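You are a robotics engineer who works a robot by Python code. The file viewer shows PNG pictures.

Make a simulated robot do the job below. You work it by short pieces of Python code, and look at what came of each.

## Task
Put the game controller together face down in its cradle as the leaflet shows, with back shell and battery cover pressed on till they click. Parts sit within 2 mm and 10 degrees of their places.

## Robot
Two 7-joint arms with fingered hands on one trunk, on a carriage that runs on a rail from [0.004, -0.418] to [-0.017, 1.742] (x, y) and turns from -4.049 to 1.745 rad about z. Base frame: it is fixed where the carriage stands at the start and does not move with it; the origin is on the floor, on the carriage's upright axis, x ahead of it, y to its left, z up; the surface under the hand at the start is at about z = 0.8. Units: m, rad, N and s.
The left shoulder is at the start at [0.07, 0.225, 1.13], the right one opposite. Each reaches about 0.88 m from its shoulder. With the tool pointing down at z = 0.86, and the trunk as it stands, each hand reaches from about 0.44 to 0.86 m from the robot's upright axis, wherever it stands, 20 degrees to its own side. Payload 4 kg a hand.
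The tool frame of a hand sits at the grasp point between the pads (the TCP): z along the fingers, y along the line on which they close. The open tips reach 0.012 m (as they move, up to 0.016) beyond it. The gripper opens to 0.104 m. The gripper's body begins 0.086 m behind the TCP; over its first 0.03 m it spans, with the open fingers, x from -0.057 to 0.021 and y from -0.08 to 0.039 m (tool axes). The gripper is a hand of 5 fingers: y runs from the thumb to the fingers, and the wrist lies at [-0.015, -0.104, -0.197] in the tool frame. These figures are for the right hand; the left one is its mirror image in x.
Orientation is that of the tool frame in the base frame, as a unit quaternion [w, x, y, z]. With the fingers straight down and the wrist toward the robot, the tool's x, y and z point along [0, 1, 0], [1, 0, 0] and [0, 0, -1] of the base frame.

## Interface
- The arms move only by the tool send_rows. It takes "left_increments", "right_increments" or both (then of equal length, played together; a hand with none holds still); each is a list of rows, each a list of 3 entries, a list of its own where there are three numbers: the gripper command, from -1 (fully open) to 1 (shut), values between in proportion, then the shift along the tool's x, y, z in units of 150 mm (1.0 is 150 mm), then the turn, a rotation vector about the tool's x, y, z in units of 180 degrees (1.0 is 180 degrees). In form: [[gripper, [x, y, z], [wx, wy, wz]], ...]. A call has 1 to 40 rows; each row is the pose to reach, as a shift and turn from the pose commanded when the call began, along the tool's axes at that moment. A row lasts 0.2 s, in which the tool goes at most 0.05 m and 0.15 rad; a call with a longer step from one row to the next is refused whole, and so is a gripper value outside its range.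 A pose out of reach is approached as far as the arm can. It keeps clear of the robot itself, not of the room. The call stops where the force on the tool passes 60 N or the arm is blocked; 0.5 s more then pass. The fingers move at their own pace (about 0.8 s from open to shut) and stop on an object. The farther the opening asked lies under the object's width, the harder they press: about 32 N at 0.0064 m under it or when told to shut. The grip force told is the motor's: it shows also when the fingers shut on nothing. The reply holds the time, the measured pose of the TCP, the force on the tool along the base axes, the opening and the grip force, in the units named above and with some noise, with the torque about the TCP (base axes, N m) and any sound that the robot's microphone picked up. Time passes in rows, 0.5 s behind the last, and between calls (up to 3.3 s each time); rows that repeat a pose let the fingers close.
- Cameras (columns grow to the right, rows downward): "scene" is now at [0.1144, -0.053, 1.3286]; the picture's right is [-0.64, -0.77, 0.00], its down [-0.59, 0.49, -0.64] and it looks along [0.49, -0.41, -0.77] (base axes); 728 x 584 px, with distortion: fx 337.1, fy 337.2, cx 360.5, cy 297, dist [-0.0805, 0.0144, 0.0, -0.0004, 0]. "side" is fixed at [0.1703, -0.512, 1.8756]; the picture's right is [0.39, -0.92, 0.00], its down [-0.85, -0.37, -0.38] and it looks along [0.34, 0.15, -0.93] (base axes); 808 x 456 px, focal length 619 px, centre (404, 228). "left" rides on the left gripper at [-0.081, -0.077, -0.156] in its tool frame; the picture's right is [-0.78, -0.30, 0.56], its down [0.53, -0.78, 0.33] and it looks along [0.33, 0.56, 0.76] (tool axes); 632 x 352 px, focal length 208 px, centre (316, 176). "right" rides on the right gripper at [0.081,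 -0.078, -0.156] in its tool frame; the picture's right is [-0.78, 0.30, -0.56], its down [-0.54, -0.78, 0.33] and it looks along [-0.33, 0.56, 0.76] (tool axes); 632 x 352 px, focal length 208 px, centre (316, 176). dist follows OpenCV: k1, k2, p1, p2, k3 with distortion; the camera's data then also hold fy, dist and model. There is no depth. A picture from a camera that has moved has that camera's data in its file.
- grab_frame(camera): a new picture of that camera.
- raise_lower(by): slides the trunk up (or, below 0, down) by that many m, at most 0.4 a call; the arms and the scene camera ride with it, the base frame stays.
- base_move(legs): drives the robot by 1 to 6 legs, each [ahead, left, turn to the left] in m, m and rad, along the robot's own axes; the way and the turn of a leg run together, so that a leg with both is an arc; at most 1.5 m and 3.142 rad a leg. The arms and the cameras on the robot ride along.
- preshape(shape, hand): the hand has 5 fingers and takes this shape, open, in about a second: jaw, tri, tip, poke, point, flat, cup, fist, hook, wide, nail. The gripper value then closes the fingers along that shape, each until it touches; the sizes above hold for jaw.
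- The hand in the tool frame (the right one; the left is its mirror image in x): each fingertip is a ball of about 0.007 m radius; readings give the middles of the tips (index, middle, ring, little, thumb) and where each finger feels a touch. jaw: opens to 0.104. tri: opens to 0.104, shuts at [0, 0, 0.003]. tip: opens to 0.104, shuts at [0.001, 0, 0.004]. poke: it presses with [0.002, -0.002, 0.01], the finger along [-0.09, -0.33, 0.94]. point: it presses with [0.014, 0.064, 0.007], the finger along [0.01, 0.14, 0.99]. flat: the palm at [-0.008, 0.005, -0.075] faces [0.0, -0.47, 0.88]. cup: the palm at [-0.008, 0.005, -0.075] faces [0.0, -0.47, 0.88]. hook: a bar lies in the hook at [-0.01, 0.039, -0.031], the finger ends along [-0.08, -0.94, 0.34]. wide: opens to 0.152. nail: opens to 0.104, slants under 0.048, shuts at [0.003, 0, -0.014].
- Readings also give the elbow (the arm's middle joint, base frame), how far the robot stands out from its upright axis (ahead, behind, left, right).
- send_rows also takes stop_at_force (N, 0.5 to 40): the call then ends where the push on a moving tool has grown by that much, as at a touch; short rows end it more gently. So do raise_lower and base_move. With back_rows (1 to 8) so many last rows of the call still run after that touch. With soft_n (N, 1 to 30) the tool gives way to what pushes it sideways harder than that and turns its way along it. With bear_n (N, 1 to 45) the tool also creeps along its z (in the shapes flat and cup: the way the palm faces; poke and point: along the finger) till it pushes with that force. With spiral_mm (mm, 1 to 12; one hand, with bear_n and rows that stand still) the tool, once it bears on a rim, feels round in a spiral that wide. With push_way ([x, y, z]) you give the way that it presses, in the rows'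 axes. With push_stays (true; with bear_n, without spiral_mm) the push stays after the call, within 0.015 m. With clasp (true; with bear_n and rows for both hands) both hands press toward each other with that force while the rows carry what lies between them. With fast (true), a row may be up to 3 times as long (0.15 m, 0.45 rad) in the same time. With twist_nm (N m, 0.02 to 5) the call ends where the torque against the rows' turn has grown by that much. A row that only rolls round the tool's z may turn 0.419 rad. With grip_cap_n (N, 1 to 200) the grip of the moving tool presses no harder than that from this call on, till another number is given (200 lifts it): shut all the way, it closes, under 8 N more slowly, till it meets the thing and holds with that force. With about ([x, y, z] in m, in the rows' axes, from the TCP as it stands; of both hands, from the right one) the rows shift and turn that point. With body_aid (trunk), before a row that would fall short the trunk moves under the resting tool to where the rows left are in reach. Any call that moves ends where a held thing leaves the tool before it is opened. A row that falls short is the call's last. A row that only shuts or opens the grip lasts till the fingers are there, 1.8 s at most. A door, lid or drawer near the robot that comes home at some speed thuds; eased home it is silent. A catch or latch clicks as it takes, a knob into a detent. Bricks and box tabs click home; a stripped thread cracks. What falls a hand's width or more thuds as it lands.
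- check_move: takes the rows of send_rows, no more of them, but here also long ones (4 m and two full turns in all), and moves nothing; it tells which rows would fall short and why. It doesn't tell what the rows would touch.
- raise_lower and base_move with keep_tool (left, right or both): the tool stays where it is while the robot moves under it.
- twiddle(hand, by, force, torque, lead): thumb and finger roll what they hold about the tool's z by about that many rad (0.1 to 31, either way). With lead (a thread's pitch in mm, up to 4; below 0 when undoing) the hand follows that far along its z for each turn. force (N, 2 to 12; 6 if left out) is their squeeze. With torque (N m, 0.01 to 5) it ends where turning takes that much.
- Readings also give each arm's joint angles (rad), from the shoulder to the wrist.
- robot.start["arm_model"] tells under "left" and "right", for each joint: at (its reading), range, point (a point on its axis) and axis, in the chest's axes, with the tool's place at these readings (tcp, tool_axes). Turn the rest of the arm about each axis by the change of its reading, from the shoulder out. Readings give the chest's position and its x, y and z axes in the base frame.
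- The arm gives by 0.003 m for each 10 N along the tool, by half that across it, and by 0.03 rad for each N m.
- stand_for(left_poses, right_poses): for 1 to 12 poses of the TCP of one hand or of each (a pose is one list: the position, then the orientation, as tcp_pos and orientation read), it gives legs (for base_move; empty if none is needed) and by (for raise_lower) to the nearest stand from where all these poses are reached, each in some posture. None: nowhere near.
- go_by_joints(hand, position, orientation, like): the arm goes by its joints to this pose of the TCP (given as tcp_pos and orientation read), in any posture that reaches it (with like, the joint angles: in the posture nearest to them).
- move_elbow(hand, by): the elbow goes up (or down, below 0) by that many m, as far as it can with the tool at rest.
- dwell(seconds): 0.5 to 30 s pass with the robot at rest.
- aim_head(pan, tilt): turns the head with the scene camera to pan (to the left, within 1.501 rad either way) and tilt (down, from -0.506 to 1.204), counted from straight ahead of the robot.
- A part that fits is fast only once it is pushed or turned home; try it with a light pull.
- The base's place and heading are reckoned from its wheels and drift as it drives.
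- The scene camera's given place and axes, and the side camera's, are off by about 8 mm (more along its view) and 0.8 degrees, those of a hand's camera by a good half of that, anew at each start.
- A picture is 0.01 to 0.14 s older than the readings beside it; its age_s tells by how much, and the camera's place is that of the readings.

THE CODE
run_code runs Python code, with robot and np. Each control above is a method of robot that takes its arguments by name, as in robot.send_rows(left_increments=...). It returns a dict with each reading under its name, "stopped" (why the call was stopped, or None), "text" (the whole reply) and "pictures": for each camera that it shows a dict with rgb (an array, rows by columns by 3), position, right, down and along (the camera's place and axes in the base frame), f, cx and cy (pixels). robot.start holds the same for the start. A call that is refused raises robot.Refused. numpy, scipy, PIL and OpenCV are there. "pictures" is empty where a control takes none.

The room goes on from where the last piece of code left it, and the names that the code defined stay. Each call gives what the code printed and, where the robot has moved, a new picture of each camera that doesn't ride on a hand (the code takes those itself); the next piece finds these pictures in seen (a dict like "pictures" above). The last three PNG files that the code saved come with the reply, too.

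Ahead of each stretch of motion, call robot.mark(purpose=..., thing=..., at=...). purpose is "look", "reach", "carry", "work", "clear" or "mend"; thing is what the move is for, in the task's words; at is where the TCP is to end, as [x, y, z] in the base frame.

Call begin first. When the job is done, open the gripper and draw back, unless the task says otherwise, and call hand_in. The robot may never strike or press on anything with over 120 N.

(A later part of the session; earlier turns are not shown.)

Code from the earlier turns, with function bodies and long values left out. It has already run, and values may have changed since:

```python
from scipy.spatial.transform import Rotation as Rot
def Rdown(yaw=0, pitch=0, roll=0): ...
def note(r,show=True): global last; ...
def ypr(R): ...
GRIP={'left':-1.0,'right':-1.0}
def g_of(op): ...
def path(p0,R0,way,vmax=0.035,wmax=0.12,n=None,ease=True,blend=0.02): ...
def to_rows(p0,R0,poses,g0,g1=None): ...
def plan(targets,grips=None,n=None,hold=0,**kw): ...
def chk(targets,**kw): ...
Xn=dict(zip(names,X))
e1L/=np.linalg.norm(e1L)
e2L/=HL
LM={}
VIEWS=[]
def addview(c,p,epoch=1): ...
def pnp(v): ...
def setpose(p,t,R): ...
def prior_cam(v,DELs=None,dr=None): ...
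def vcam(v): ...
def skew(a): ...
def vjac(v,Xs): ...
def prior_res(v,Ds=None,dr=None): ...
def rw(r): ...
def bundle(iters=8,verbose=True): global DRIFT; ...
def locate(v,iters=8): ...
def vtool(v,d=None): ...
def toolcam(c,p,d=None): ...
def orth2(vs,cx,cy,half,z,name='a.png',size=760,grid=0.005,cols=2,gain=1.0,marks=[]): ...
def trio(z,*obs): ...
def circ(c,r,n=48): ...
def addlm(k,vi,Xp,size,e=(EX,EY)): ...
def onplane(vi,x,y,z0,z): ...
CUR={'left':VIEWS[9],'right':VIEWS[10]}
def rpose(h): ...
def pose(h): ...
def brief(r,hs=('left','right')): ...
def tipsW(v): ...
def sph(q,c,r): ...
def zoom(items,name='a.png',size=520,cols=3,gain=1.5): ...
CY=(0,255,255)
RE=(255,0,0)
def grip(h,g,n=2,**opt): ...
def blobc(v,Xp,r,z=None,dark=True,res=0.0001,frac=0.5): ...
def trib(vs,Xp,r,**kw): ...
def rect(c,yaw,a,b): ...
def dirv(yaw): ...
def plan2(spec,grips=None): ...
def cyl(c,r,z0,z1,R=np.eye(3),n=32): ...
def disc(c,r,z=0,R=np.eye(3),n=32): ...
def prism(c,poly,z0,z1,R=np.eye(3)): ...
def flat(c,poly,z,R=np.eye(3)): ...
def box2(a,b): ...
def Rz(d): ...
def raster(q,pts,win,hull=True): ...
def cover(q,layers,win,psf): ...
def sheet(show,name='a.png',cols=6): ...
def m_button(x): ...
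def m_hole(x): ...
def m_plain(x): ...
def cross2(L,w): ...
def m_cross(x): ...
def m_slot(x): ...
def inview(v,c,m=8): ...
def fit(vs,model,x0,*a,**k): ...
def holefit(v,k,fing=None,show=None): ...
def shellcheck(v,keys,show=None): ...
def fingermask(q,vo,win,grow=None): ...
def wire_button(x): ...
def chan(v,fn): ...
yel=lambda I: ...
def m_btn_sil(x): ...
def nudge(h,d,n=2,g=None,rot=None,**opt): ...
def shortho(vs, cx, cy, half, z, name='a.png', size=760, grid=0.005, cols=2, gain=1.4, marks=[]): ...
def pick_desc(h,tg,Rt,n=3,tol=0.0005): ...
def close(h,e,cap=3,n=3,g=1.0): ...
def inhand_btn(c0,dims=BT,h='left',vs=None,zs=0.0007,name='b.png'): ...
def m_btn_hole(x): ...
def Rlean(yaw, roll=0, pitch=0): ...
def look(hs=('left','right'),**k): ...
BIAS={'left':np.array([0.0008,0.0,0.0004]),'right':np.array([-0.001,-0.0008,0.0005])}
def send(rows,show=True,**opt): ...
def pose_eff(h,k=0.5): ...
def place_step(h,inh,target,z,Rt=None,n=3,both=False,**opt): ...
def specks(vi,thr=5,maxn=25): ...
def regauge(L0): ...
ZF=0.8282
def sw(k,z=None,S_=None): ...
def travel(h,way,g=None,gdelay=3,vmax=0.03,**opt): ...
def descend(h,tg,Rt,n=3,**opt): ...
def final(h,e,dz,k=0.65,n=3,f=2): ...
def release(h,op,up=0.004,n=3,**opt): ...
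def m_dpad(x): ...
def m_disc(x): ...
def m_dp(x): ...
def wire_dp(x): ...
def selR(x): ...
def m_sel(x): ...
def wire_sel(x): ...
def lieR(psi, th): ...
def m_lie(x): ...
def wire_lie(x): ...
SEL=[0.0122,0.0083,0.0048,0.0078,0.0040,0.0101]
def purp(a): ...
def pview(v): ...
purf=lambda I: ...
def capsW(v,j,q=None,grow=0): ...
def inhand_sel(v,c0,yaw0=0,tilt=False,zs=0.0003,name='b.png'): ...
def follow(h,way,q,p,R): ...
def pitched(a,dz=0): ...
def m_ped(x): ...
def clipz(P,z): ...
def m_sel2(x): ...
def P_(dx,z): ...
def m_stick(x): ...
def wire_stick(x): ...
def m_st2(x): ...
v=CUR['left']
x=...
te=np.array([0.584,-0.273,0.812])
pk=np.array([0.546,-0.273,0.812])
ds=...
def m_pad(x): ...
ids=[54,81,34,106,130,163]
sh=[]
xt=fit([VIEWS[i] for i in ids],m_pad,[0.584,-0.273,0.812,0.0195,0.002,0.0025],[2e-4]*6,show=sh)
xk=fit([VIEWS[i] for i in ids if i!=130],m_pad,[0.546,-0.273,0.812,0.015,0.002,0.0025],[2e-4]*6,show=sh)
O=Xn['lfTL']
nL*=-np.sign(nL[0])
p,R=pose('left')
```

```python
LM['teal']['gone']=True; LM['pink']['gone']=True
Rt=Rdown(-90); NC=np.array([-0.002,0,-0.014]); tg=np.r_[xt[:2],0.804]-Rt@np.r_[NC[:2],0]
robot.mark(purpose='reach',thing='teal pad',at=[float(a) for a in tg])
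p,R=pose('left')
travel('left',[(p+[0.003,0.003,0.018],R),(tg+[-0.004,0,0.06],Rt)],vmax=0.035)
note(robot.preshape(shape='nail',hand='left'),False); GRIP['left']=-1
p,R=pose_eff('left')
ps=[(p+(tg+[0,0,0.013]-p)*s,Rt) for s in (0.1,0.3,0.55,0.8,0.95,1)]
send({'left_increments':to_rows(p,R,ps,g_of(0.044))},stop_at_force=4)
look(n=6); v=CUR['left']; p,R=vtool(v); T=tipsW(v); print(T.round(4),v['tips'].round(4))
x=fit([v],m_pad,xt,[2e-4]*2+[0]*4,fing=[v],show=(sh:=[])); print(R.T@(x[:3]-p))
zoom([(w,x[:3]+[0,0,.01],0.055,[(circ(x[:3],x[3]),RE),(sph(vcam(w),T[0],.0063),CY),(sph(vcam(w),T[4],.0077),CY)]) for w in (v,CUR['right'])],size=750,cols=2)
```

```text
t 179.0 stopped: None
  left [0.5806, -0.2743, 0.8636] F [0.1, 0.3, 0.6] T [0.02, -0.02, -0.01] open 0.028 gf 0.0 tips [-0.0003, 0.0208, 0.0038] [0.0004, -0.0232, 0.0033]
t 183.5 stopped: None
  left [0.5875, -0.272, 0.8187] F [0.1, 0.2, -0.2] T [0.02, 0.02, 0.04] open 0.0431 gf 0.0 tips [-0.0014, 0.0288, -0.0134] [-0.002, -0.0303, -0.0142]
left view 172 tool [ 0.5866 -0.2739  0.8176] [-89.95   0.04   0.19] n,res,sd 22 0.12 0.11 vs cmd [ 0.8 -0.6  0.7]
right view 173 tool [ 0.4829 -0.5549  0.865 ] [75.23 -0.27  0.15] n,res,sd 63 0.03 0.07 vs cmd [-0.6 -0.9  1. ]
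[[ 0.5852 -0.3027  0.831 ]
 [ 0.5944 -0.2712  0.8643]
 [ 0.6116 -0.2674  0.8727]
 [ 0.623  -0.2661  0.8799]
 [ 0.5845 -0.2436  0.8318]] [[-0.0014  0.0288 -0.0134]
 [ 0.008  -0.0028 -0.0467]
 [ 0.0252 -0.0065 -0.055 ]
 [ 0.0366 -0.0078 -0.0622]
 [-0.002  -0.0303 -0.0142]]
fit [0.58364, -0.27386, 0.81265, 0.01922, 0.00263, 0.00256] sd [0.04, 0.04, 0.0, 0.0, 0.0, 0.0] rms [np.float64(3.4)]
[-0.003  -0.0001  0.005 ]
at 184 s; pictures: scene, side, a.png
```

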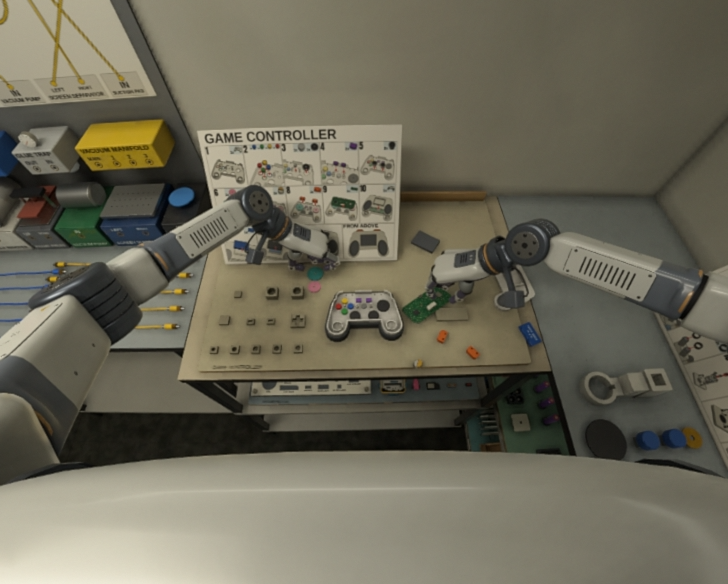

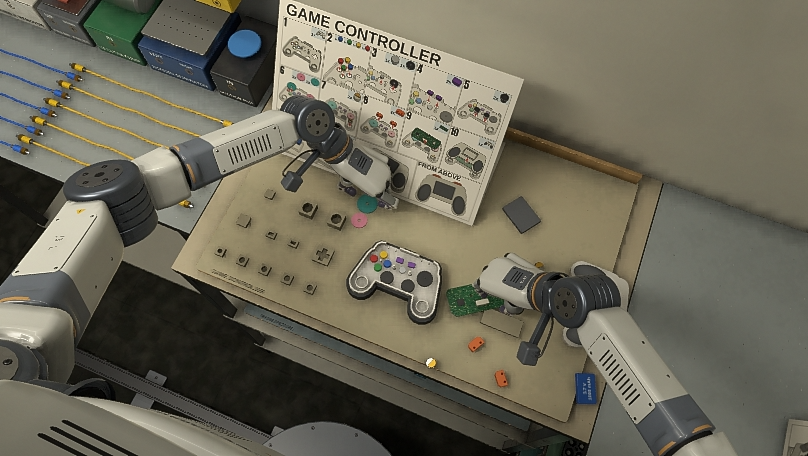

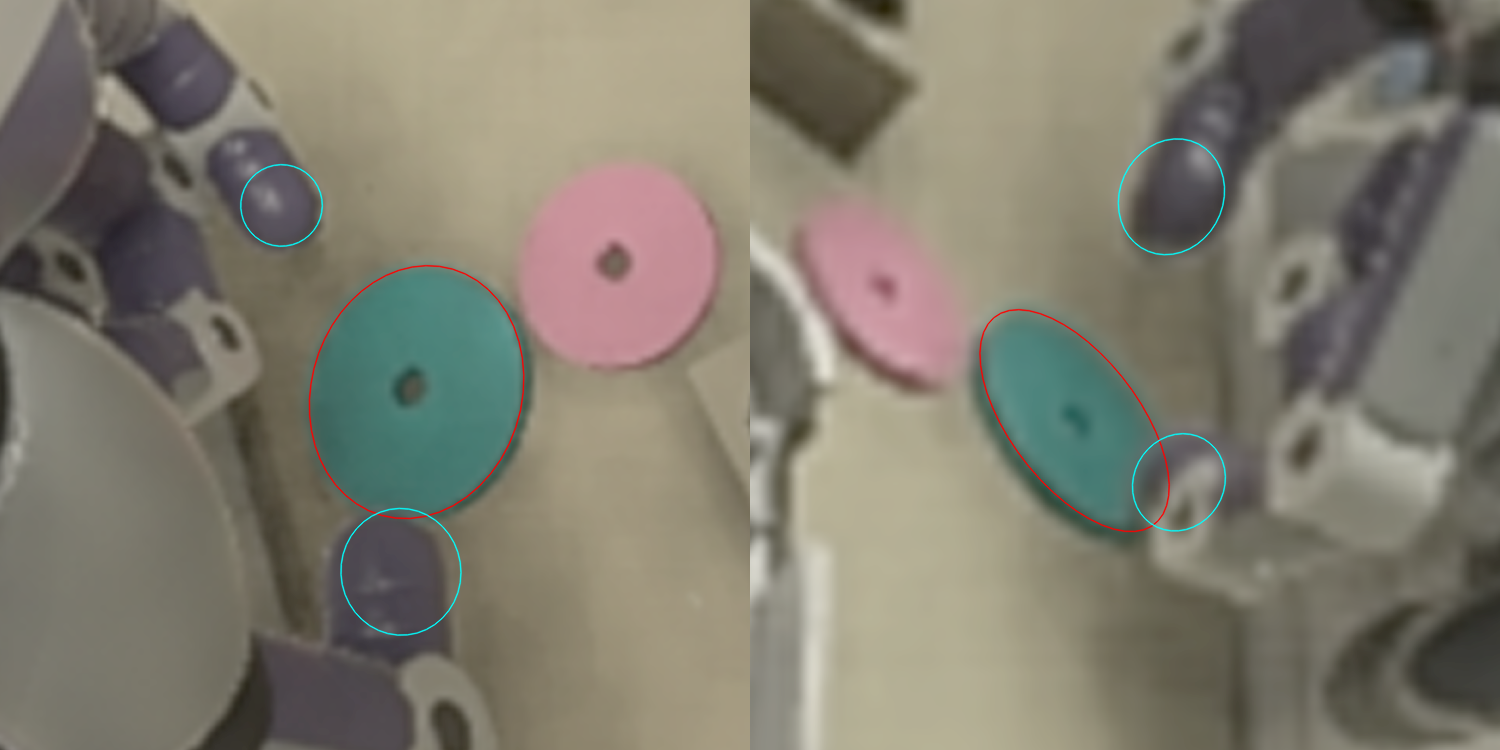

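```python
p,R=pose('left'); tg=np.r_[x[:2],0.8025]-Rt@np.array([-0.002,-0.0003,0]); print(tg-p)
d=tg-p; d[:2]*=0.8
ps=[(p+d*[min(1,2*s),min(1,2*s),s],R) for s in (0.35,0.65,0.8,0.9,1)]
send({'left_increments':to_rows(p,R,ps,GRIP['left'])},stop_at_force=3)
look(('left',),n=6); v=CUR['left']; p,R=vtool(v); T=tipsW(v); print(T[[0,4]].round(4),v['tips'][[0,4]].round(4))
x=fit([v],m_pad,xt,[2e-4]*2+[0]*4,fing=[v],show=(sh:=[])); print(R.T@(x[:3]-p))
```

```text
[-0.001  -0.0002 -0.0151]
t 184.6 stopped: stopped in row 3 (left hand): the force on the tool changed by as much as was asked; the commanded pose now lies on the row's line, as far along as the tool got
  left [0.5855, -0.2735, 0.8129] F [0.7, -0.1, -0.7] T [-0.01, -0.04, -0.01] open 0.0431 gf 0.1 tips [-0.0014, 0.0288, -0.0134] [-0.002, -0.0303, -0.0142]
  > left_touch: [-, -, -, [0.0515, 0.0163, -0.0409], -]
  > stopped in row 3 (left hand): the force on the tool changed by as much as was asked; the commanded pose now lies on the row's line, as far along as the tool got
left view 174 tool [ 0.5863 -0.2746  0.8126] [-90.05  -0.04   0.36] n,res,sd 22 0.12 0.19 vs cmd [ 0.2 -0.  -0.1]
[[ 0.5848 -0.3034  0.826 ]
 [ 0.5842 -0.2443  0.8268]] [[-0.0014  0.0288 -0.0134]
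 [-0.002  -0.0303 -0.0142]]
fit [0.58397, -0.27393, 0.81265, 0.01922, 0.00263, 0.00256] sd [0.04, 0.04, 0.0, 0.0, 0.0, 0.0] rms [np.float64(3.3)]
[-0.0023 -0.0007 -0.    ]
at 185 s; pictures: scene, side
```

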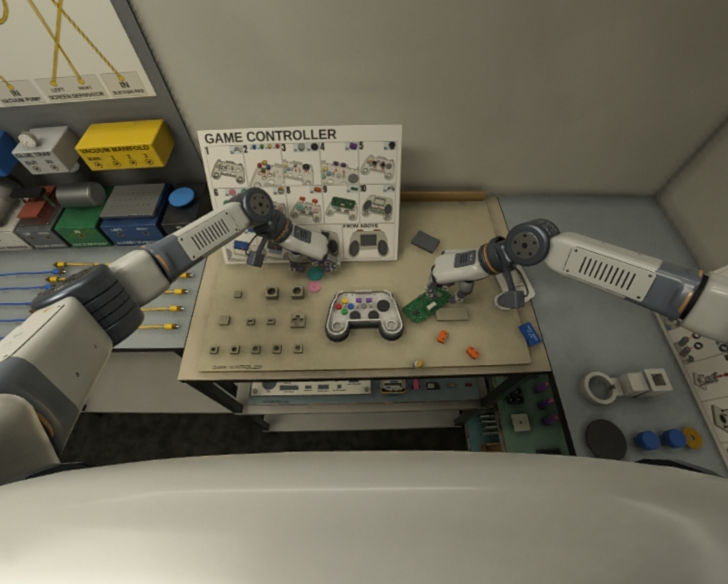

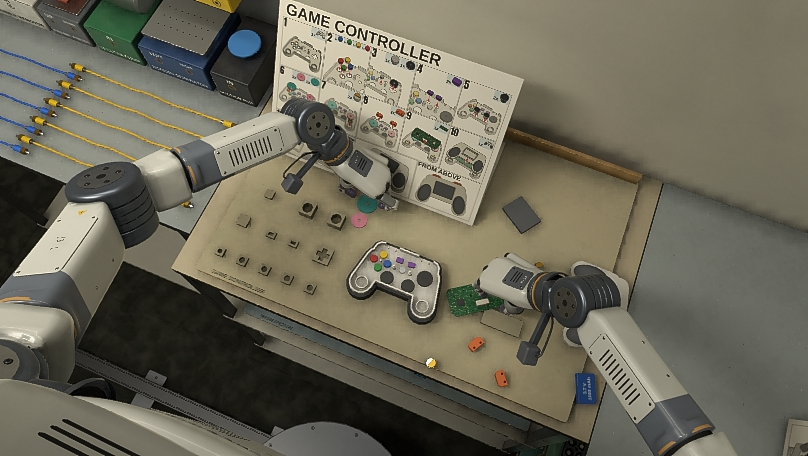

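```python
Rt=Rlean(-106,-4.5); NP=np.array([-0.002,-0.0004,-0.006]); pad=np.r_[x[:2],0.8100]; tg=pad-Rt@NP
robot.mark(purpose='mend',thing='teal pad',at=[float(a) for a in tg])
p,R=pose('left')
ps=path(p,R,[(tg+[-0.0005,0,0.008],Rt)],n=3,ease=False)+[(tg+[0,0,z],Rt) for z in (0.004,0.001,-0.0015)]
send({'left_increments':to_rows(p,R,ps,GRIP['left'])},stop_at_force=3)
look(('left',),n=6); v=CUR['left']; p,R=vtool(v); T=tipsW(v); print(T[[0,4]].round(4),v['tips'][[0,4]].round(4))
x=fit([v],m_pad,xt,[2e-4]*2+[0]*4,fing=[v],show=(sh:=[])); print(R.T@(x[:3]-p))
zoom([(w,x[:3]+[0,0,.005],0.05,[(circ(x[:3],x[3]),RE),(sph(vcam(w),T[0],.0063),CY),(sph(vcam(w),T[4],.0077),CY)]) for w in (v,)],size=750,cols=1)
```

```text
t 186.2 stopped: None
  left [0.5847, -0.2749, 0.8045] F [-0.4, -1.0, 1.3] T [-0.05, 0.0, -0.02] open 0.0431 gf 0.1 tips [-0.0014, 0.0288, -0.0134] [-0.002, -0.0303, -0.0142]
  > left_touch: [[-0.0048, 0.0253, -0.006], -, -, -, -]
left view 175 tool [ 0.5848 -0.2738  0.8038] [-106.1    -0.18    4.16] n,res,sd 15 0.2 0.21 vs cmd [-1.2  1.1  1.1]
[[ 0.5746 -0.3008  0.8172]
 [ 0.5903 -0.2439  0.8177]] [[-0.0014  0.0288 -0.0134]
 [-0.002  -0.0303 -0.0142]]
fit [0.58339, -0.27306, 0.81265, 0.01922, 0.00263, 0.00256] sd [0.05, 0.04, 0.0, 0.0, 0.0, 0.0] rms [np.float64(3.7)]
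[-0.0009 -0.0003 -0.0089]
at 186 s; pictures: scene, side, a.png
```

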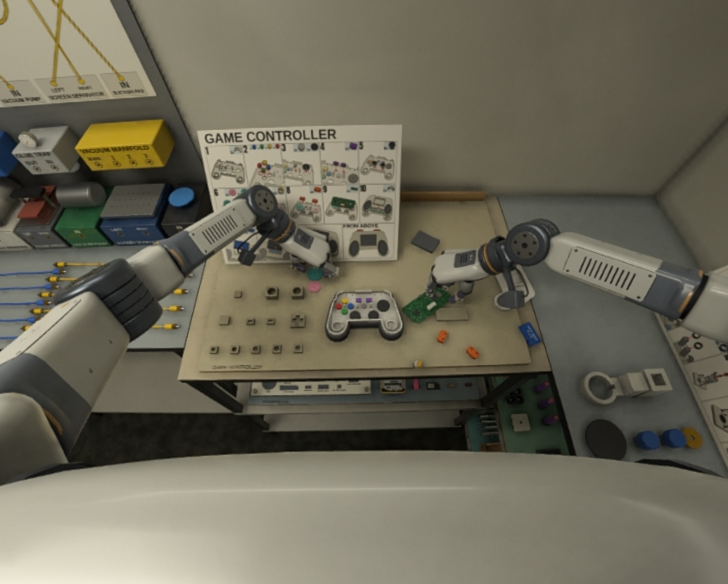

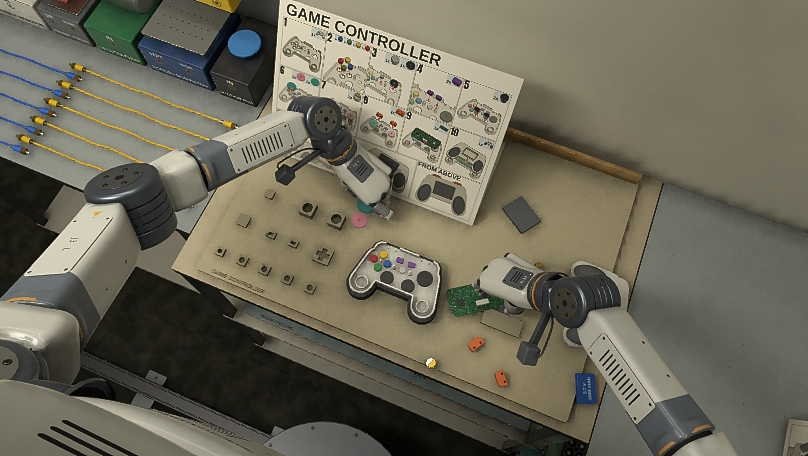

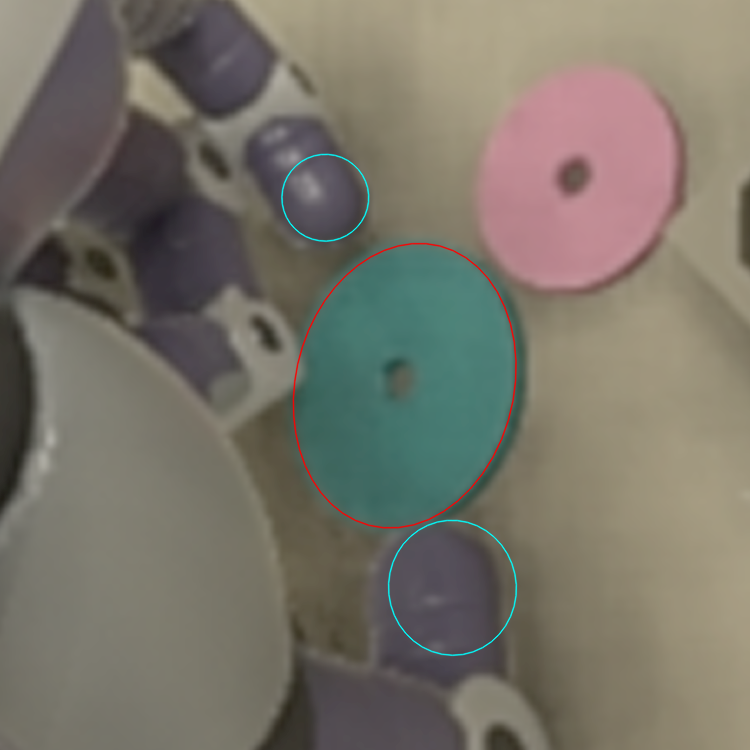

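```python
robot.mark(purpose='reach',thing='teal pad',at=[float(a) for a in p])
rows=[[1.0,[0.0007/0.15,0,0],[0,0,0]]]*3
send({'left_increments':rows},grip_cap_n=5,bear_n=3)
look(n=6); v=CUR['left']; p,R=vtool(v); T=tipsW(v); print(T[[0,4]].round(4),v['tips'][[0,4]].round(4))
x=fit([v,CUR['right']],m_pad,np.r_[x[:6],0,0],[2e-4]*3+[0]*3+[0.01]*2,fing=[v],show=(sh:=[]),prior=[1,1,.003,1,1,1,.1,.1]); print(R.T@(x[:3]-p),np.degrees(x[6:]))
zoom([(w,x[:3]+[0,0,.005],0.045,[(circ(x[:3],x[3]),RE),(sph(vcam(w),T[0],.0063),CY),(sph(vcam(w),T[4],.0077),CY)]) for w in (v,CUR['right'])],size=700,cols=2)
```

```text
t 187.9 stopped: None
  left [0.5864, -0.2736, 0.8052] F [0.2, -0.2, 3.3] T [0.0, 0.01, 0.03] open 0.0326 gf 4.8 tips [-0.002, 0.0227, -0.0141] [-0.0013, -0.0255, -0.0156]
  > left_mean force: [-0.32, -0.56, 2.76]
  > left_touch: [[0.0, 0.0194, -0.0068], -, -, -, [0.0007, -0.0194, -0.0071]]
  > right_mean force: [0.09, 0.05, 0.21]
left view 176 tool [ 0.5861 -0.2737  0.8035] [-105.95   -0.13    4.27] n,res,sd 13 0.18 0.19 vs cmd [-0.1 -0.2  0. ]
right view 177 tool [ 0.4827 -0.5549  0.8651] [75.23 -0.29  0.12] n,res,sd 66 0.03 0.07 vs cmd [-0.8 -0.9  1.1]
[[ 0.5769 -0.2947  0.8175]
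 [ 0.5907 -0.2485  0.8189]] [[-0.002   0.0227 -0.0141]
 [-0.0013 -0.0255 -0.0156]]
fit [0.5844, -0.27182, 0.81276, 0.01922, 0.00263, 0.00256, -0.00651, 0.00027] sd [0.07, 0.09, 0.12, 0.0, 0.0, 0.0, 5.47, 5.76] rms [np.float64(3.9), np.float64(8.1)]
[-0.0015 -0.0014 -0.0094] [-0.3731  0.0154]
at 188 s; pictures: scene, side, a.png
```

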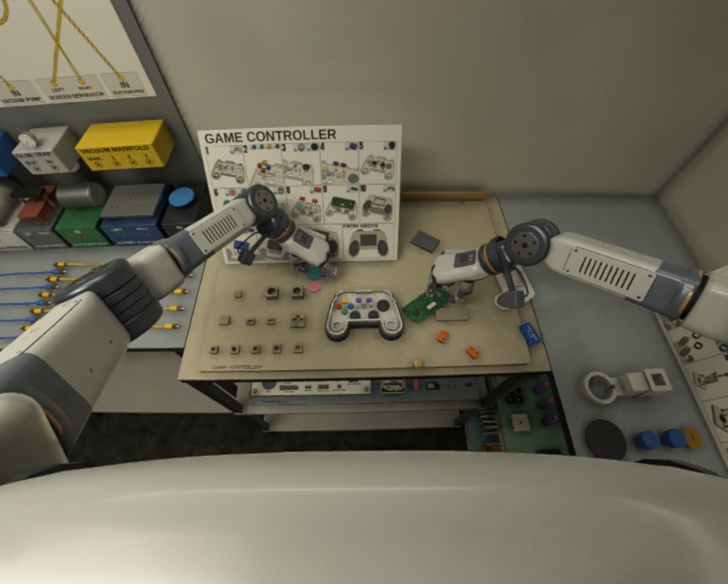

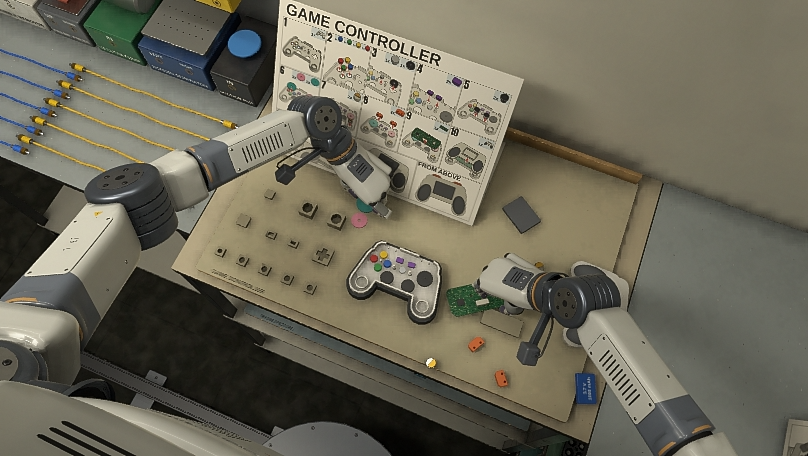

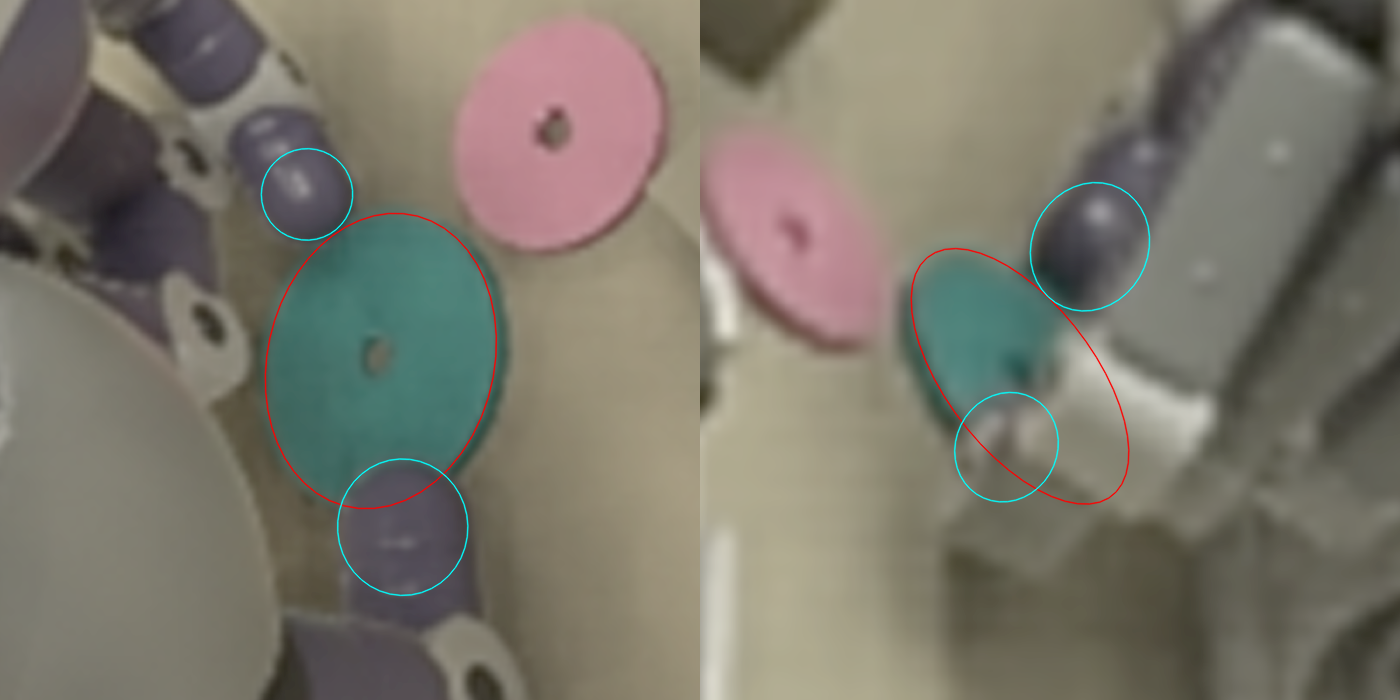

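```python
robot.mark(purpose='carry',thing='teal pad',at=[float(a) for a in sw('C',0.827)])
inh=R.T@(x[:3]-p); Rin=R.T@np.eye(3); p,R=pose('left')
send({'left_increments':to_rows(p,R,[(p+[0,0,z],R) for z in (0.004,0.012,0.02,0.028)],GRIP['left'])})
look(n=6); v=CUR['left']; p,R=vtool(v); T=tipsW(v); print(v['tips'][[0,4]].round(4))
x=fit([v,CUR['right']],m_pad,np.r_[p+R@inh,xt[3:6],0,0],[2e-4]*3+[0]*3+[0.01]*2,fing=[v],show=(sh:=[]),prior=[1,1,.003,1,1,1,.1,.1]); print(R.T@(x[:3]-p),np.degrees(x[6:]))
zoom([(w,x[:3]+[0,0,.005],0.045,[(circ(x[:3],x[3]),RE)]) for w in (v,CUR['right'])],size=700,cols=2)
```

```text
t 189.2 stopped: None
  left [0.5862, -0.2739, 0.8321] F [0.2, 0.2, 0.0] T [-0.02, 0.0, -0.01] open 0.0318 gf 5.5 tips [-0.0021, 0.0229, -0.0132] [-0.0013, -0.0255, -0.0156]
  > left_touch: [[0.0008, 0.0178, -0.0082], -, -, -, [0.0018, -0.0197, -0.0076]]
left view 178 tool [ 0.5855 -0.2744  0.8303] [-105.98   -0.13    4.29] n,res,sd 19 0.14 0.09 vs cmd [-0.7 -0.9 -1.2]
right view 179 tool [ 0.4829 -0.5549  0.865 ] [75.22 -0.27  0.14] n,res,sd 63 0.03 0.07 vs cmd [-0.6 -0.9  1. ]
[[-0.0021  0.0229 -0.0132]
 [-0.0013 -0.0255 -0.0156]]
fit [0.58373, -0.27234, 0.83927, 0.01922, 0.00263, 0.00256, -0.0261, -0.01751] sd [0.07, 0.08, 0.11, 0.0, 0.0, 0.0, 5.56, 6.22] rms [np.float64(4.1), np.float64(5.8)]
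[-0.0016 -0.0014 -0.0091] [-1.4956 -1.0031]
at 189 s; pictures: scene, side, a.png
```

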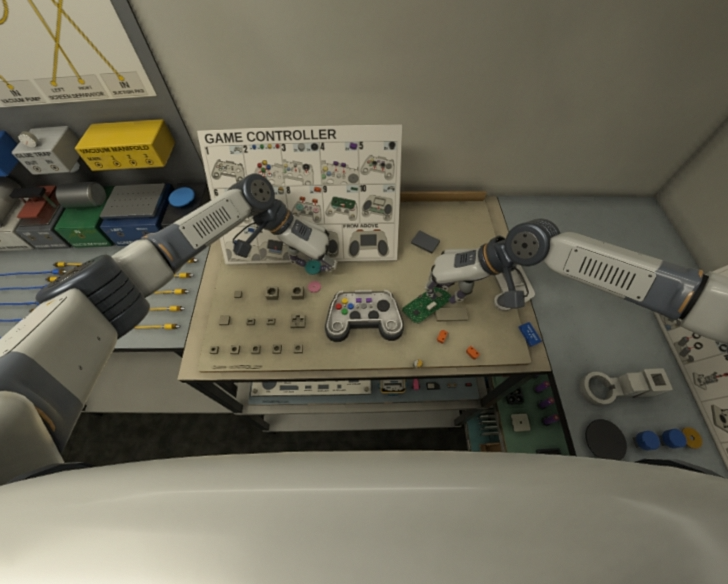

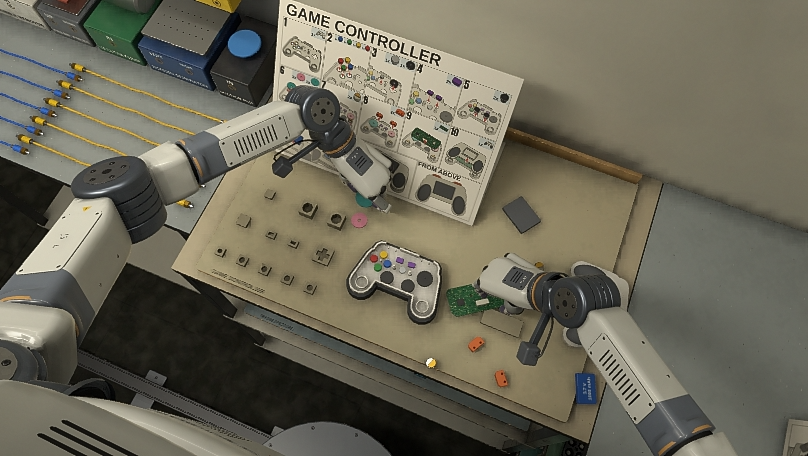

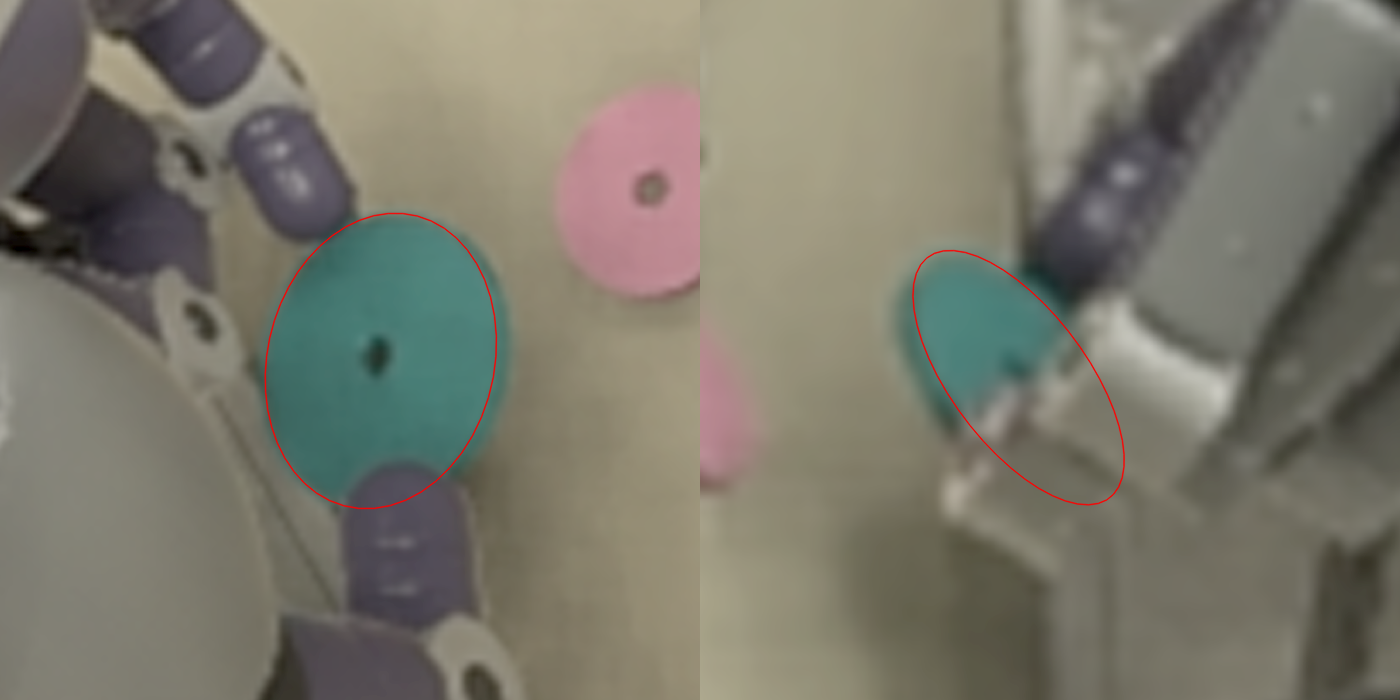

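```python
def m_pin(x): return [cyl(x[:3],x[3],-(x[2]-x[4]),0),disc(x[:3],x[3])]
xc=fit([VIEWS[i] for i in (106,103,163,153)],m_pin,np.r_[sw('C',ZF+0.009),0.0018,ZF],[1e-4]*4+[0],show=(sh:=[]),margin=1.0); print((xc[:3]-sw('C'))*1000)
inh=R.T@(x[:3]-p); nin=R.T@Rot.from_rotvec([x[6]*0.6,x[7]*0.6,0]).as_matrix()[:,2]
def level(Rt,nin):
    n=Rt@nin; ax=np.cross(n,[0,0,1]); return Rot.from_rotvec(ax).as_matrix()@Rt
Rt=level(Rdown(-12),nin); print(ypr(Rt))
tC=np.r_[sw('C')[:2]+[0.0001,-0.0003],ZF+0.0026+0.014]; tgt=tC-Rt@inh
way=[(p+[-0.01,-0.004,0.022],Rlean(-100,-4.3)),(tgt+[0.01,0.008,0.022],level(Rdown(-20),nin)),(tgt,Rt)]
chk({'left':way})
travel('left',way)
look(n=6); v=CUR['left']; p,R=vtool(v)
x=fit([v,CUR['right']],m_pad,np.r_[p+R@inh,xt[3:6],0,0],[2e-4]*3+[0]*3+[0.01]*2,fing=[v],show=(sh:=[]),prior=[1,1,.002,1,1,1,.1,.1]); print(R.T@(x[:3]-p),np.degrees(x[6:]),(x[:3]-sw('C'))*1000)
zoom([(w,x[:3],0.04,[(circ(x[:3],x[3]),RE),(circ(x[:3],x[5]),RE),(circ(xc[:3],xc[3]),CY)]) for w in (v,CUR['right'])],size=750,cols=2)
```

```text
fit [0.48412, -0.34563, 0.83589, 0.00162, 0.8282] sd [0.04, 0.04, 0.05, 0.03, 0.0] rms [np.float64(6.4), np.float64(5.1), np.float64(9.7), np.float64(9.2)]
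[ 0.3678 -0.0297  7.6853]
[-11.9828   0.5696   3.4649]
every row is in reach
left fingertips at the last pose, as now bent (base frame): [[0.509, -0.351, 0.848], [0.487, -0.338, 0.893], [0.487, -0.322, 0.901], [0.489, -0.311, 0.908], [0.462, -0.341, 0.851]]
t 192.8 stopped: None
  left [0.4844, -0.343, 0.8347] F [0.3, 0.0, -0.8] T [0.04, 0.01, 0.01] open 0.0317 gf 4.9 tips [-0.0021, 0.0229, -0.0132] [-0.0013, -0.0255, -0.0156]
  > left_touch: [[0.0025, 0.018, -0.0067], -, -, -, [0.0018, -0.0197, -0.0069]]
left view 180 tool [ 0.4859 -0.3436  0.834 ] [-12.24   0.58   3.65] n,res,sd 54 0.03 0.05 vs cmd [ 0.  -0.2 -2.6]
right view 181 tool [ 0.4828 -0.5548  0.8651] [75.23 -0.27  0.14] n,res,sd 78 0.03 0.07 vs cmd [-0.7 -0.8  1.1]
fit [0.48463, -0.34488, 0.84294, 0.01922, 0.00263, 0.00256, -0.00151, 0.01975] sd [0.12, 0.1, 0.13, 0.0, 0.0, 0.0, 5.91, 6.66] rms [np.float64(5.8), np.float64(7.0)]
[-0.0009 -0.001  -0.009 ] [-0.0865  1.1317] [ 0.8824  0.7184 14.7364]
at 193 s; pictures: scene, side, a.png
```

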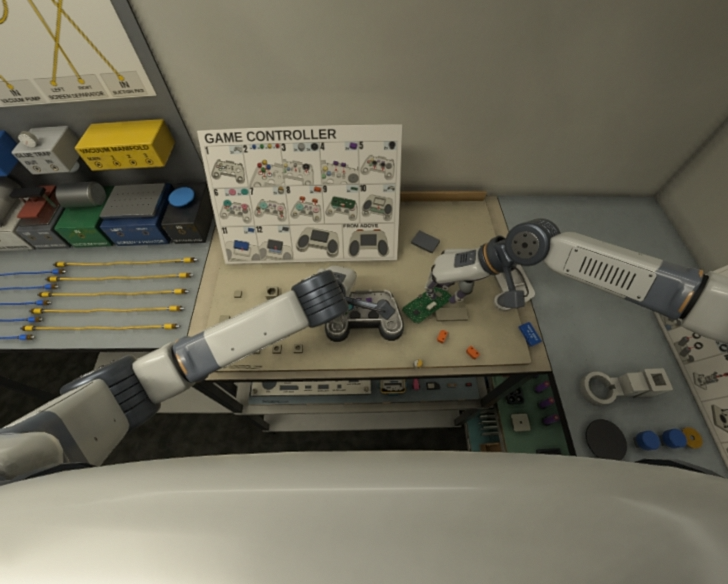

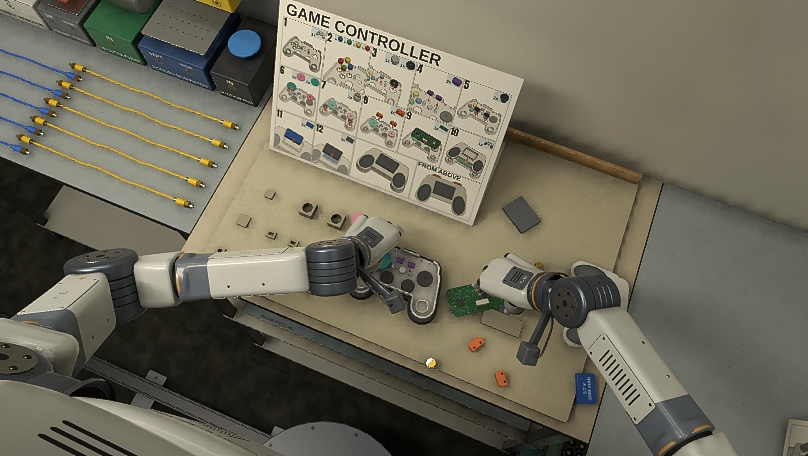

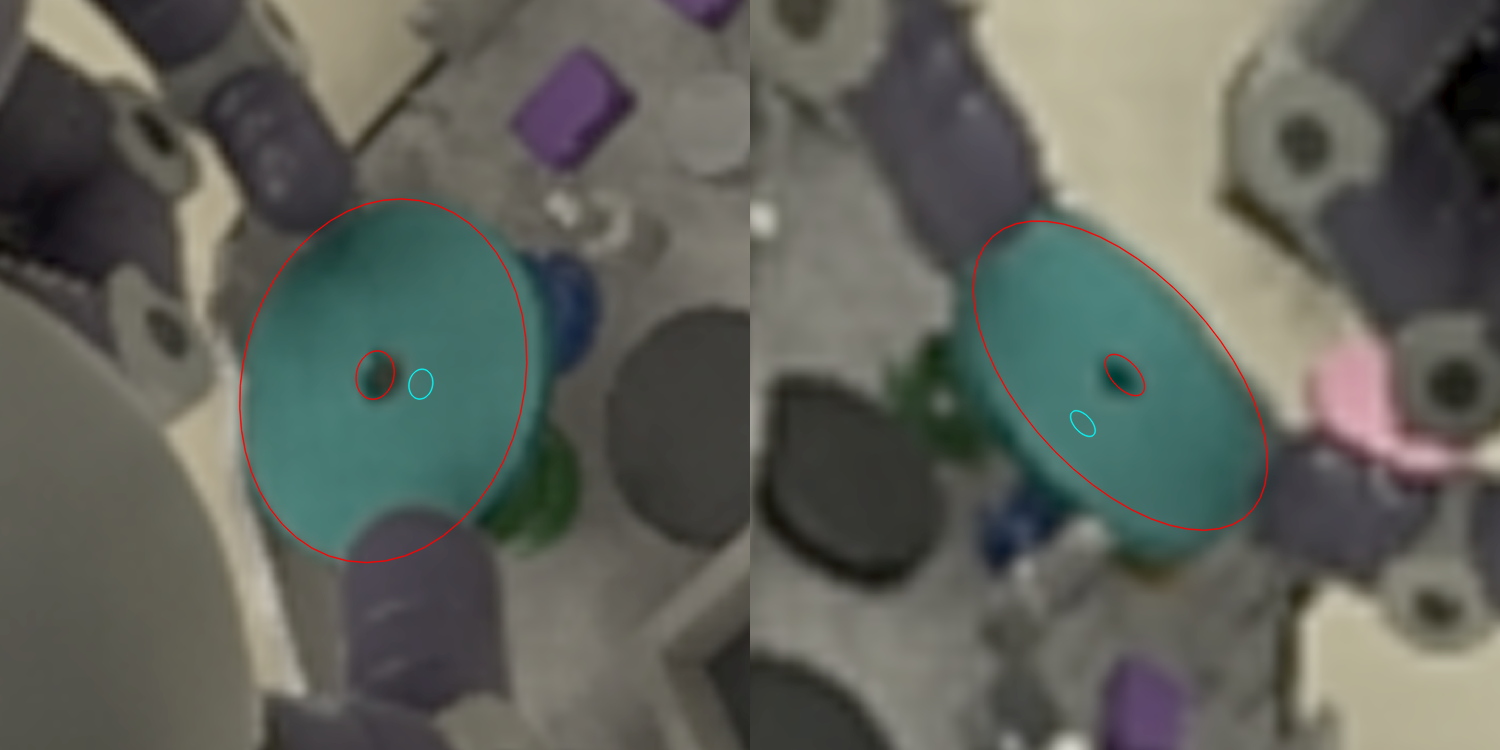

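```python
tealf=lambda I:np.clip((np.minimum(I[...,1],I[...,2]*1.1)-I[...,0])/(I.mean(2)+20)*350+50,0,255)
pinkf=lambda I:np.clip((I[...,0]-I[...,1])/(I.mean(2)+20)*500+30,0,255)
def m_pads(x):
    c=x[:3]; r,t,rh=x[3:6]; R=Rot.from_rotvec([x[6],x[7],0]).as_matrix()
    return [cyl(c,r,-t,0,R),[disc(c,rh,0,R),disc(c,rh,-t,R)]]
def padfit(vl,vr,c0,dims,fn,zs=0.001,show=None):
    x=fit([chan(w,fn) for w in (vl,vr) if w is not None],m_pads,np.r_[c0,dims,0,0],[2e-4]*3+[0]*3+[0.01]*2,fing=[vl],show=show,prior=[1,1,zs,1,1,1,.03,.03]); return x
sh=[]
for a,b in ((176,177),(178,179),(180,181)):
    p,R=vtool(VIEWS[a]); x=padfit(VIEWS[a],VIEWS[b],p+R@inh,xt[3:6],tealf,show=sh); print(R.T@(x[:3]-p),np.degrees(x[6:]),(x[:3]-sw('C'))*1000)
sheet(sh,'a.png',6)
for k in ('S1','S2'):
    for i in (180,181):
        x2=fit([VIEWS[i]],m_st2,np.r_[sw(k,ZF+0.0043),0.01175,0.0034,0,0],[2e-4]*2+[0,0,0,0,0],verbose=False,fing=[VIEWS[180]]); print(k,i,((x2[:2]-sw(k)[:2])*1000).round(2))
for k in ('E1','E2'):
    xe=fit([CUR['right'],CUR['left']],m_sel,np.r_[sw(k,ZF+0.0048),np.radians(-89.5),SEL[:5],0.0049,0,0],[2e-4]*2+[0,0.02]+[0]*8,verbose=False); print(k,(xe[:3]-sw(k))*1000,np.degrees(xe[3]))
```

```text
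fit [0.58476, -0.27228, 0.81239, 0.01922, 0.00263, 0.00256, 0.00145, 0.02857] sd [0.02, 0.03, 0.04, 0.0, 0.0, 0.0, 1.39, 1.55] rms [np.float64(7.9), np.float64(11.8)]
[-0.001  -0.001  -0.0089] [0.0828 1.6372] [101.0086  73.3263 -15.808 ]
fit [0.58395, -0.27256, 0.83898, 0.01922, 0.00263, 0.00256, 0.00527, 0.00733] sd [0.02, 0.03, 0.04, 0.0, 0.0, 0.0, 1.15, 1.29] rms [np.float64(6.7), np.float64(9.6)]
[-0.0013 -0.0013 -0.0088] [0.3021 0.4198] [100.1996  73.04    10.7796]
fit [0.48433, -0.34513, 0.84216, 0.01922, 0.00263, 0.00256, 0.02095, 0.00157] sd [0.03, 0.03, 0.04, 0.0, 0.0, 0.0, 1.26, 1.4] rms [np.float64(7.0), np.float64(9.1)]
[-0.0013 -0.0013 -0.0082] [1.2002 0.0899] [ 0.5766  0.4737 13.9639]
S1 180 [-0.15 -0.5 ]
S1 181 [-0.39 -0.77]
S2 180 [-0.17 -0.65]
S2 181 [-0.38 -0.69]
E1 [0.4162 0.0685 4.8   ] -86.87666361614936
E2 [ 0.1558 -0.9048  4.8   ] -80.72349171591257
at 193 s; pictures: a.png
```

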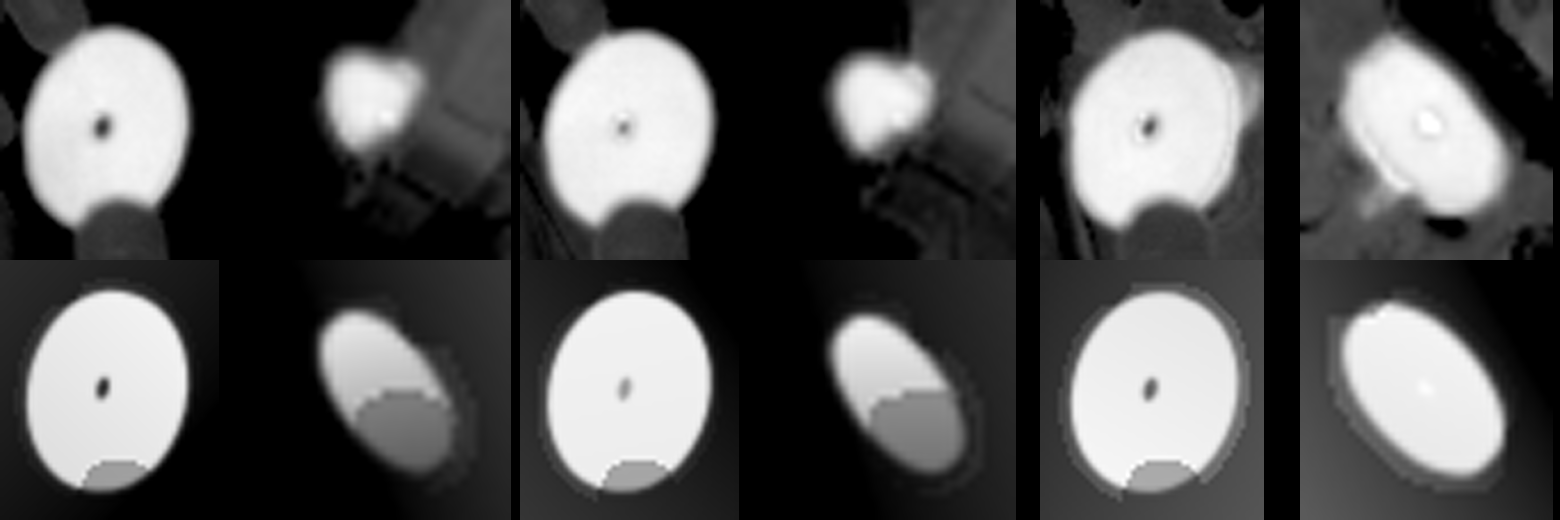

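```python
inh=np.array([-0.0012,-0.0012,-0.0086]); tC=sw('C')+[0.0003,-0.0003,0]; BIAS['left']=np.array([0.0,0.0,-0.0012])
p,R=pose('left'); Rt=R
e=place_step('left',inh,tC,0.8310,Rt,n=2,both=True,stop_at_force=2)
v=CUR['left']; p,R=vtool(v); x=padfit(v,CUR['right'],p+R@inh,xt[3:6],tealf); print(R.T@(x[:3]-p),np.degrees(x[6:]),(x[:3]-tC)*1000)
zoom([(w,x[:3],0.03,[(circ(x[:3],x[3]),RE),(circ(x[:3],x[5]),RE),(circ(tC+[0,0,0.0077],xc[3]),CY)]) for w in (v,CUR['right'])],size=750,cols=2)
```

```text
t 193.6 stopped: None
  left [0.485, -0.3431, 0.8302] F [-0.6, 0.4, -0.6] T [0.02, -0.04, -0.03] open 0.0317 gf 4.7 tips [-0.0021, 0.0229, -0.0132] [-0.0013, -0.0255, -0.0156]
  > left_touch: [[0.0027, 0.0181, -0.0073], -, -, -, [0.0022, -0.02, -0.0075]]
left view 182 tool [ 0.486  -0.345   0.8302] [-12.37   0.57   3.69] n,res,sd 52 0.04 0.05 vs cmd [ 0.5 -0.6 -2.7]
right view 183 tool [ 0.4829 -0.5549  0.865 ] [75.22 -0.27  0.16] n,res,sd 77 0.03 0.08 vs cmd [-0.6 -1.   1. ]
part err [-0.46  0.57] z 0.8302
fit [0.48427, -0.34652, 0.83874, 0.01922, 0.00263, 0.00256, 0.043, -0.01126] sd [0.03, 0.03, 0.04, 0.0, 0.0, 0.0, 1.48, 1.59] rms [np.float64(7.3), np.float64(10.0)]
[-0.0013 -0.0014 -0.0086] [ 2.4635 -0.6453] [ 0.2183 -0.6148 10.5355]
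at 194 s; pictures: scene, side, a.png
```

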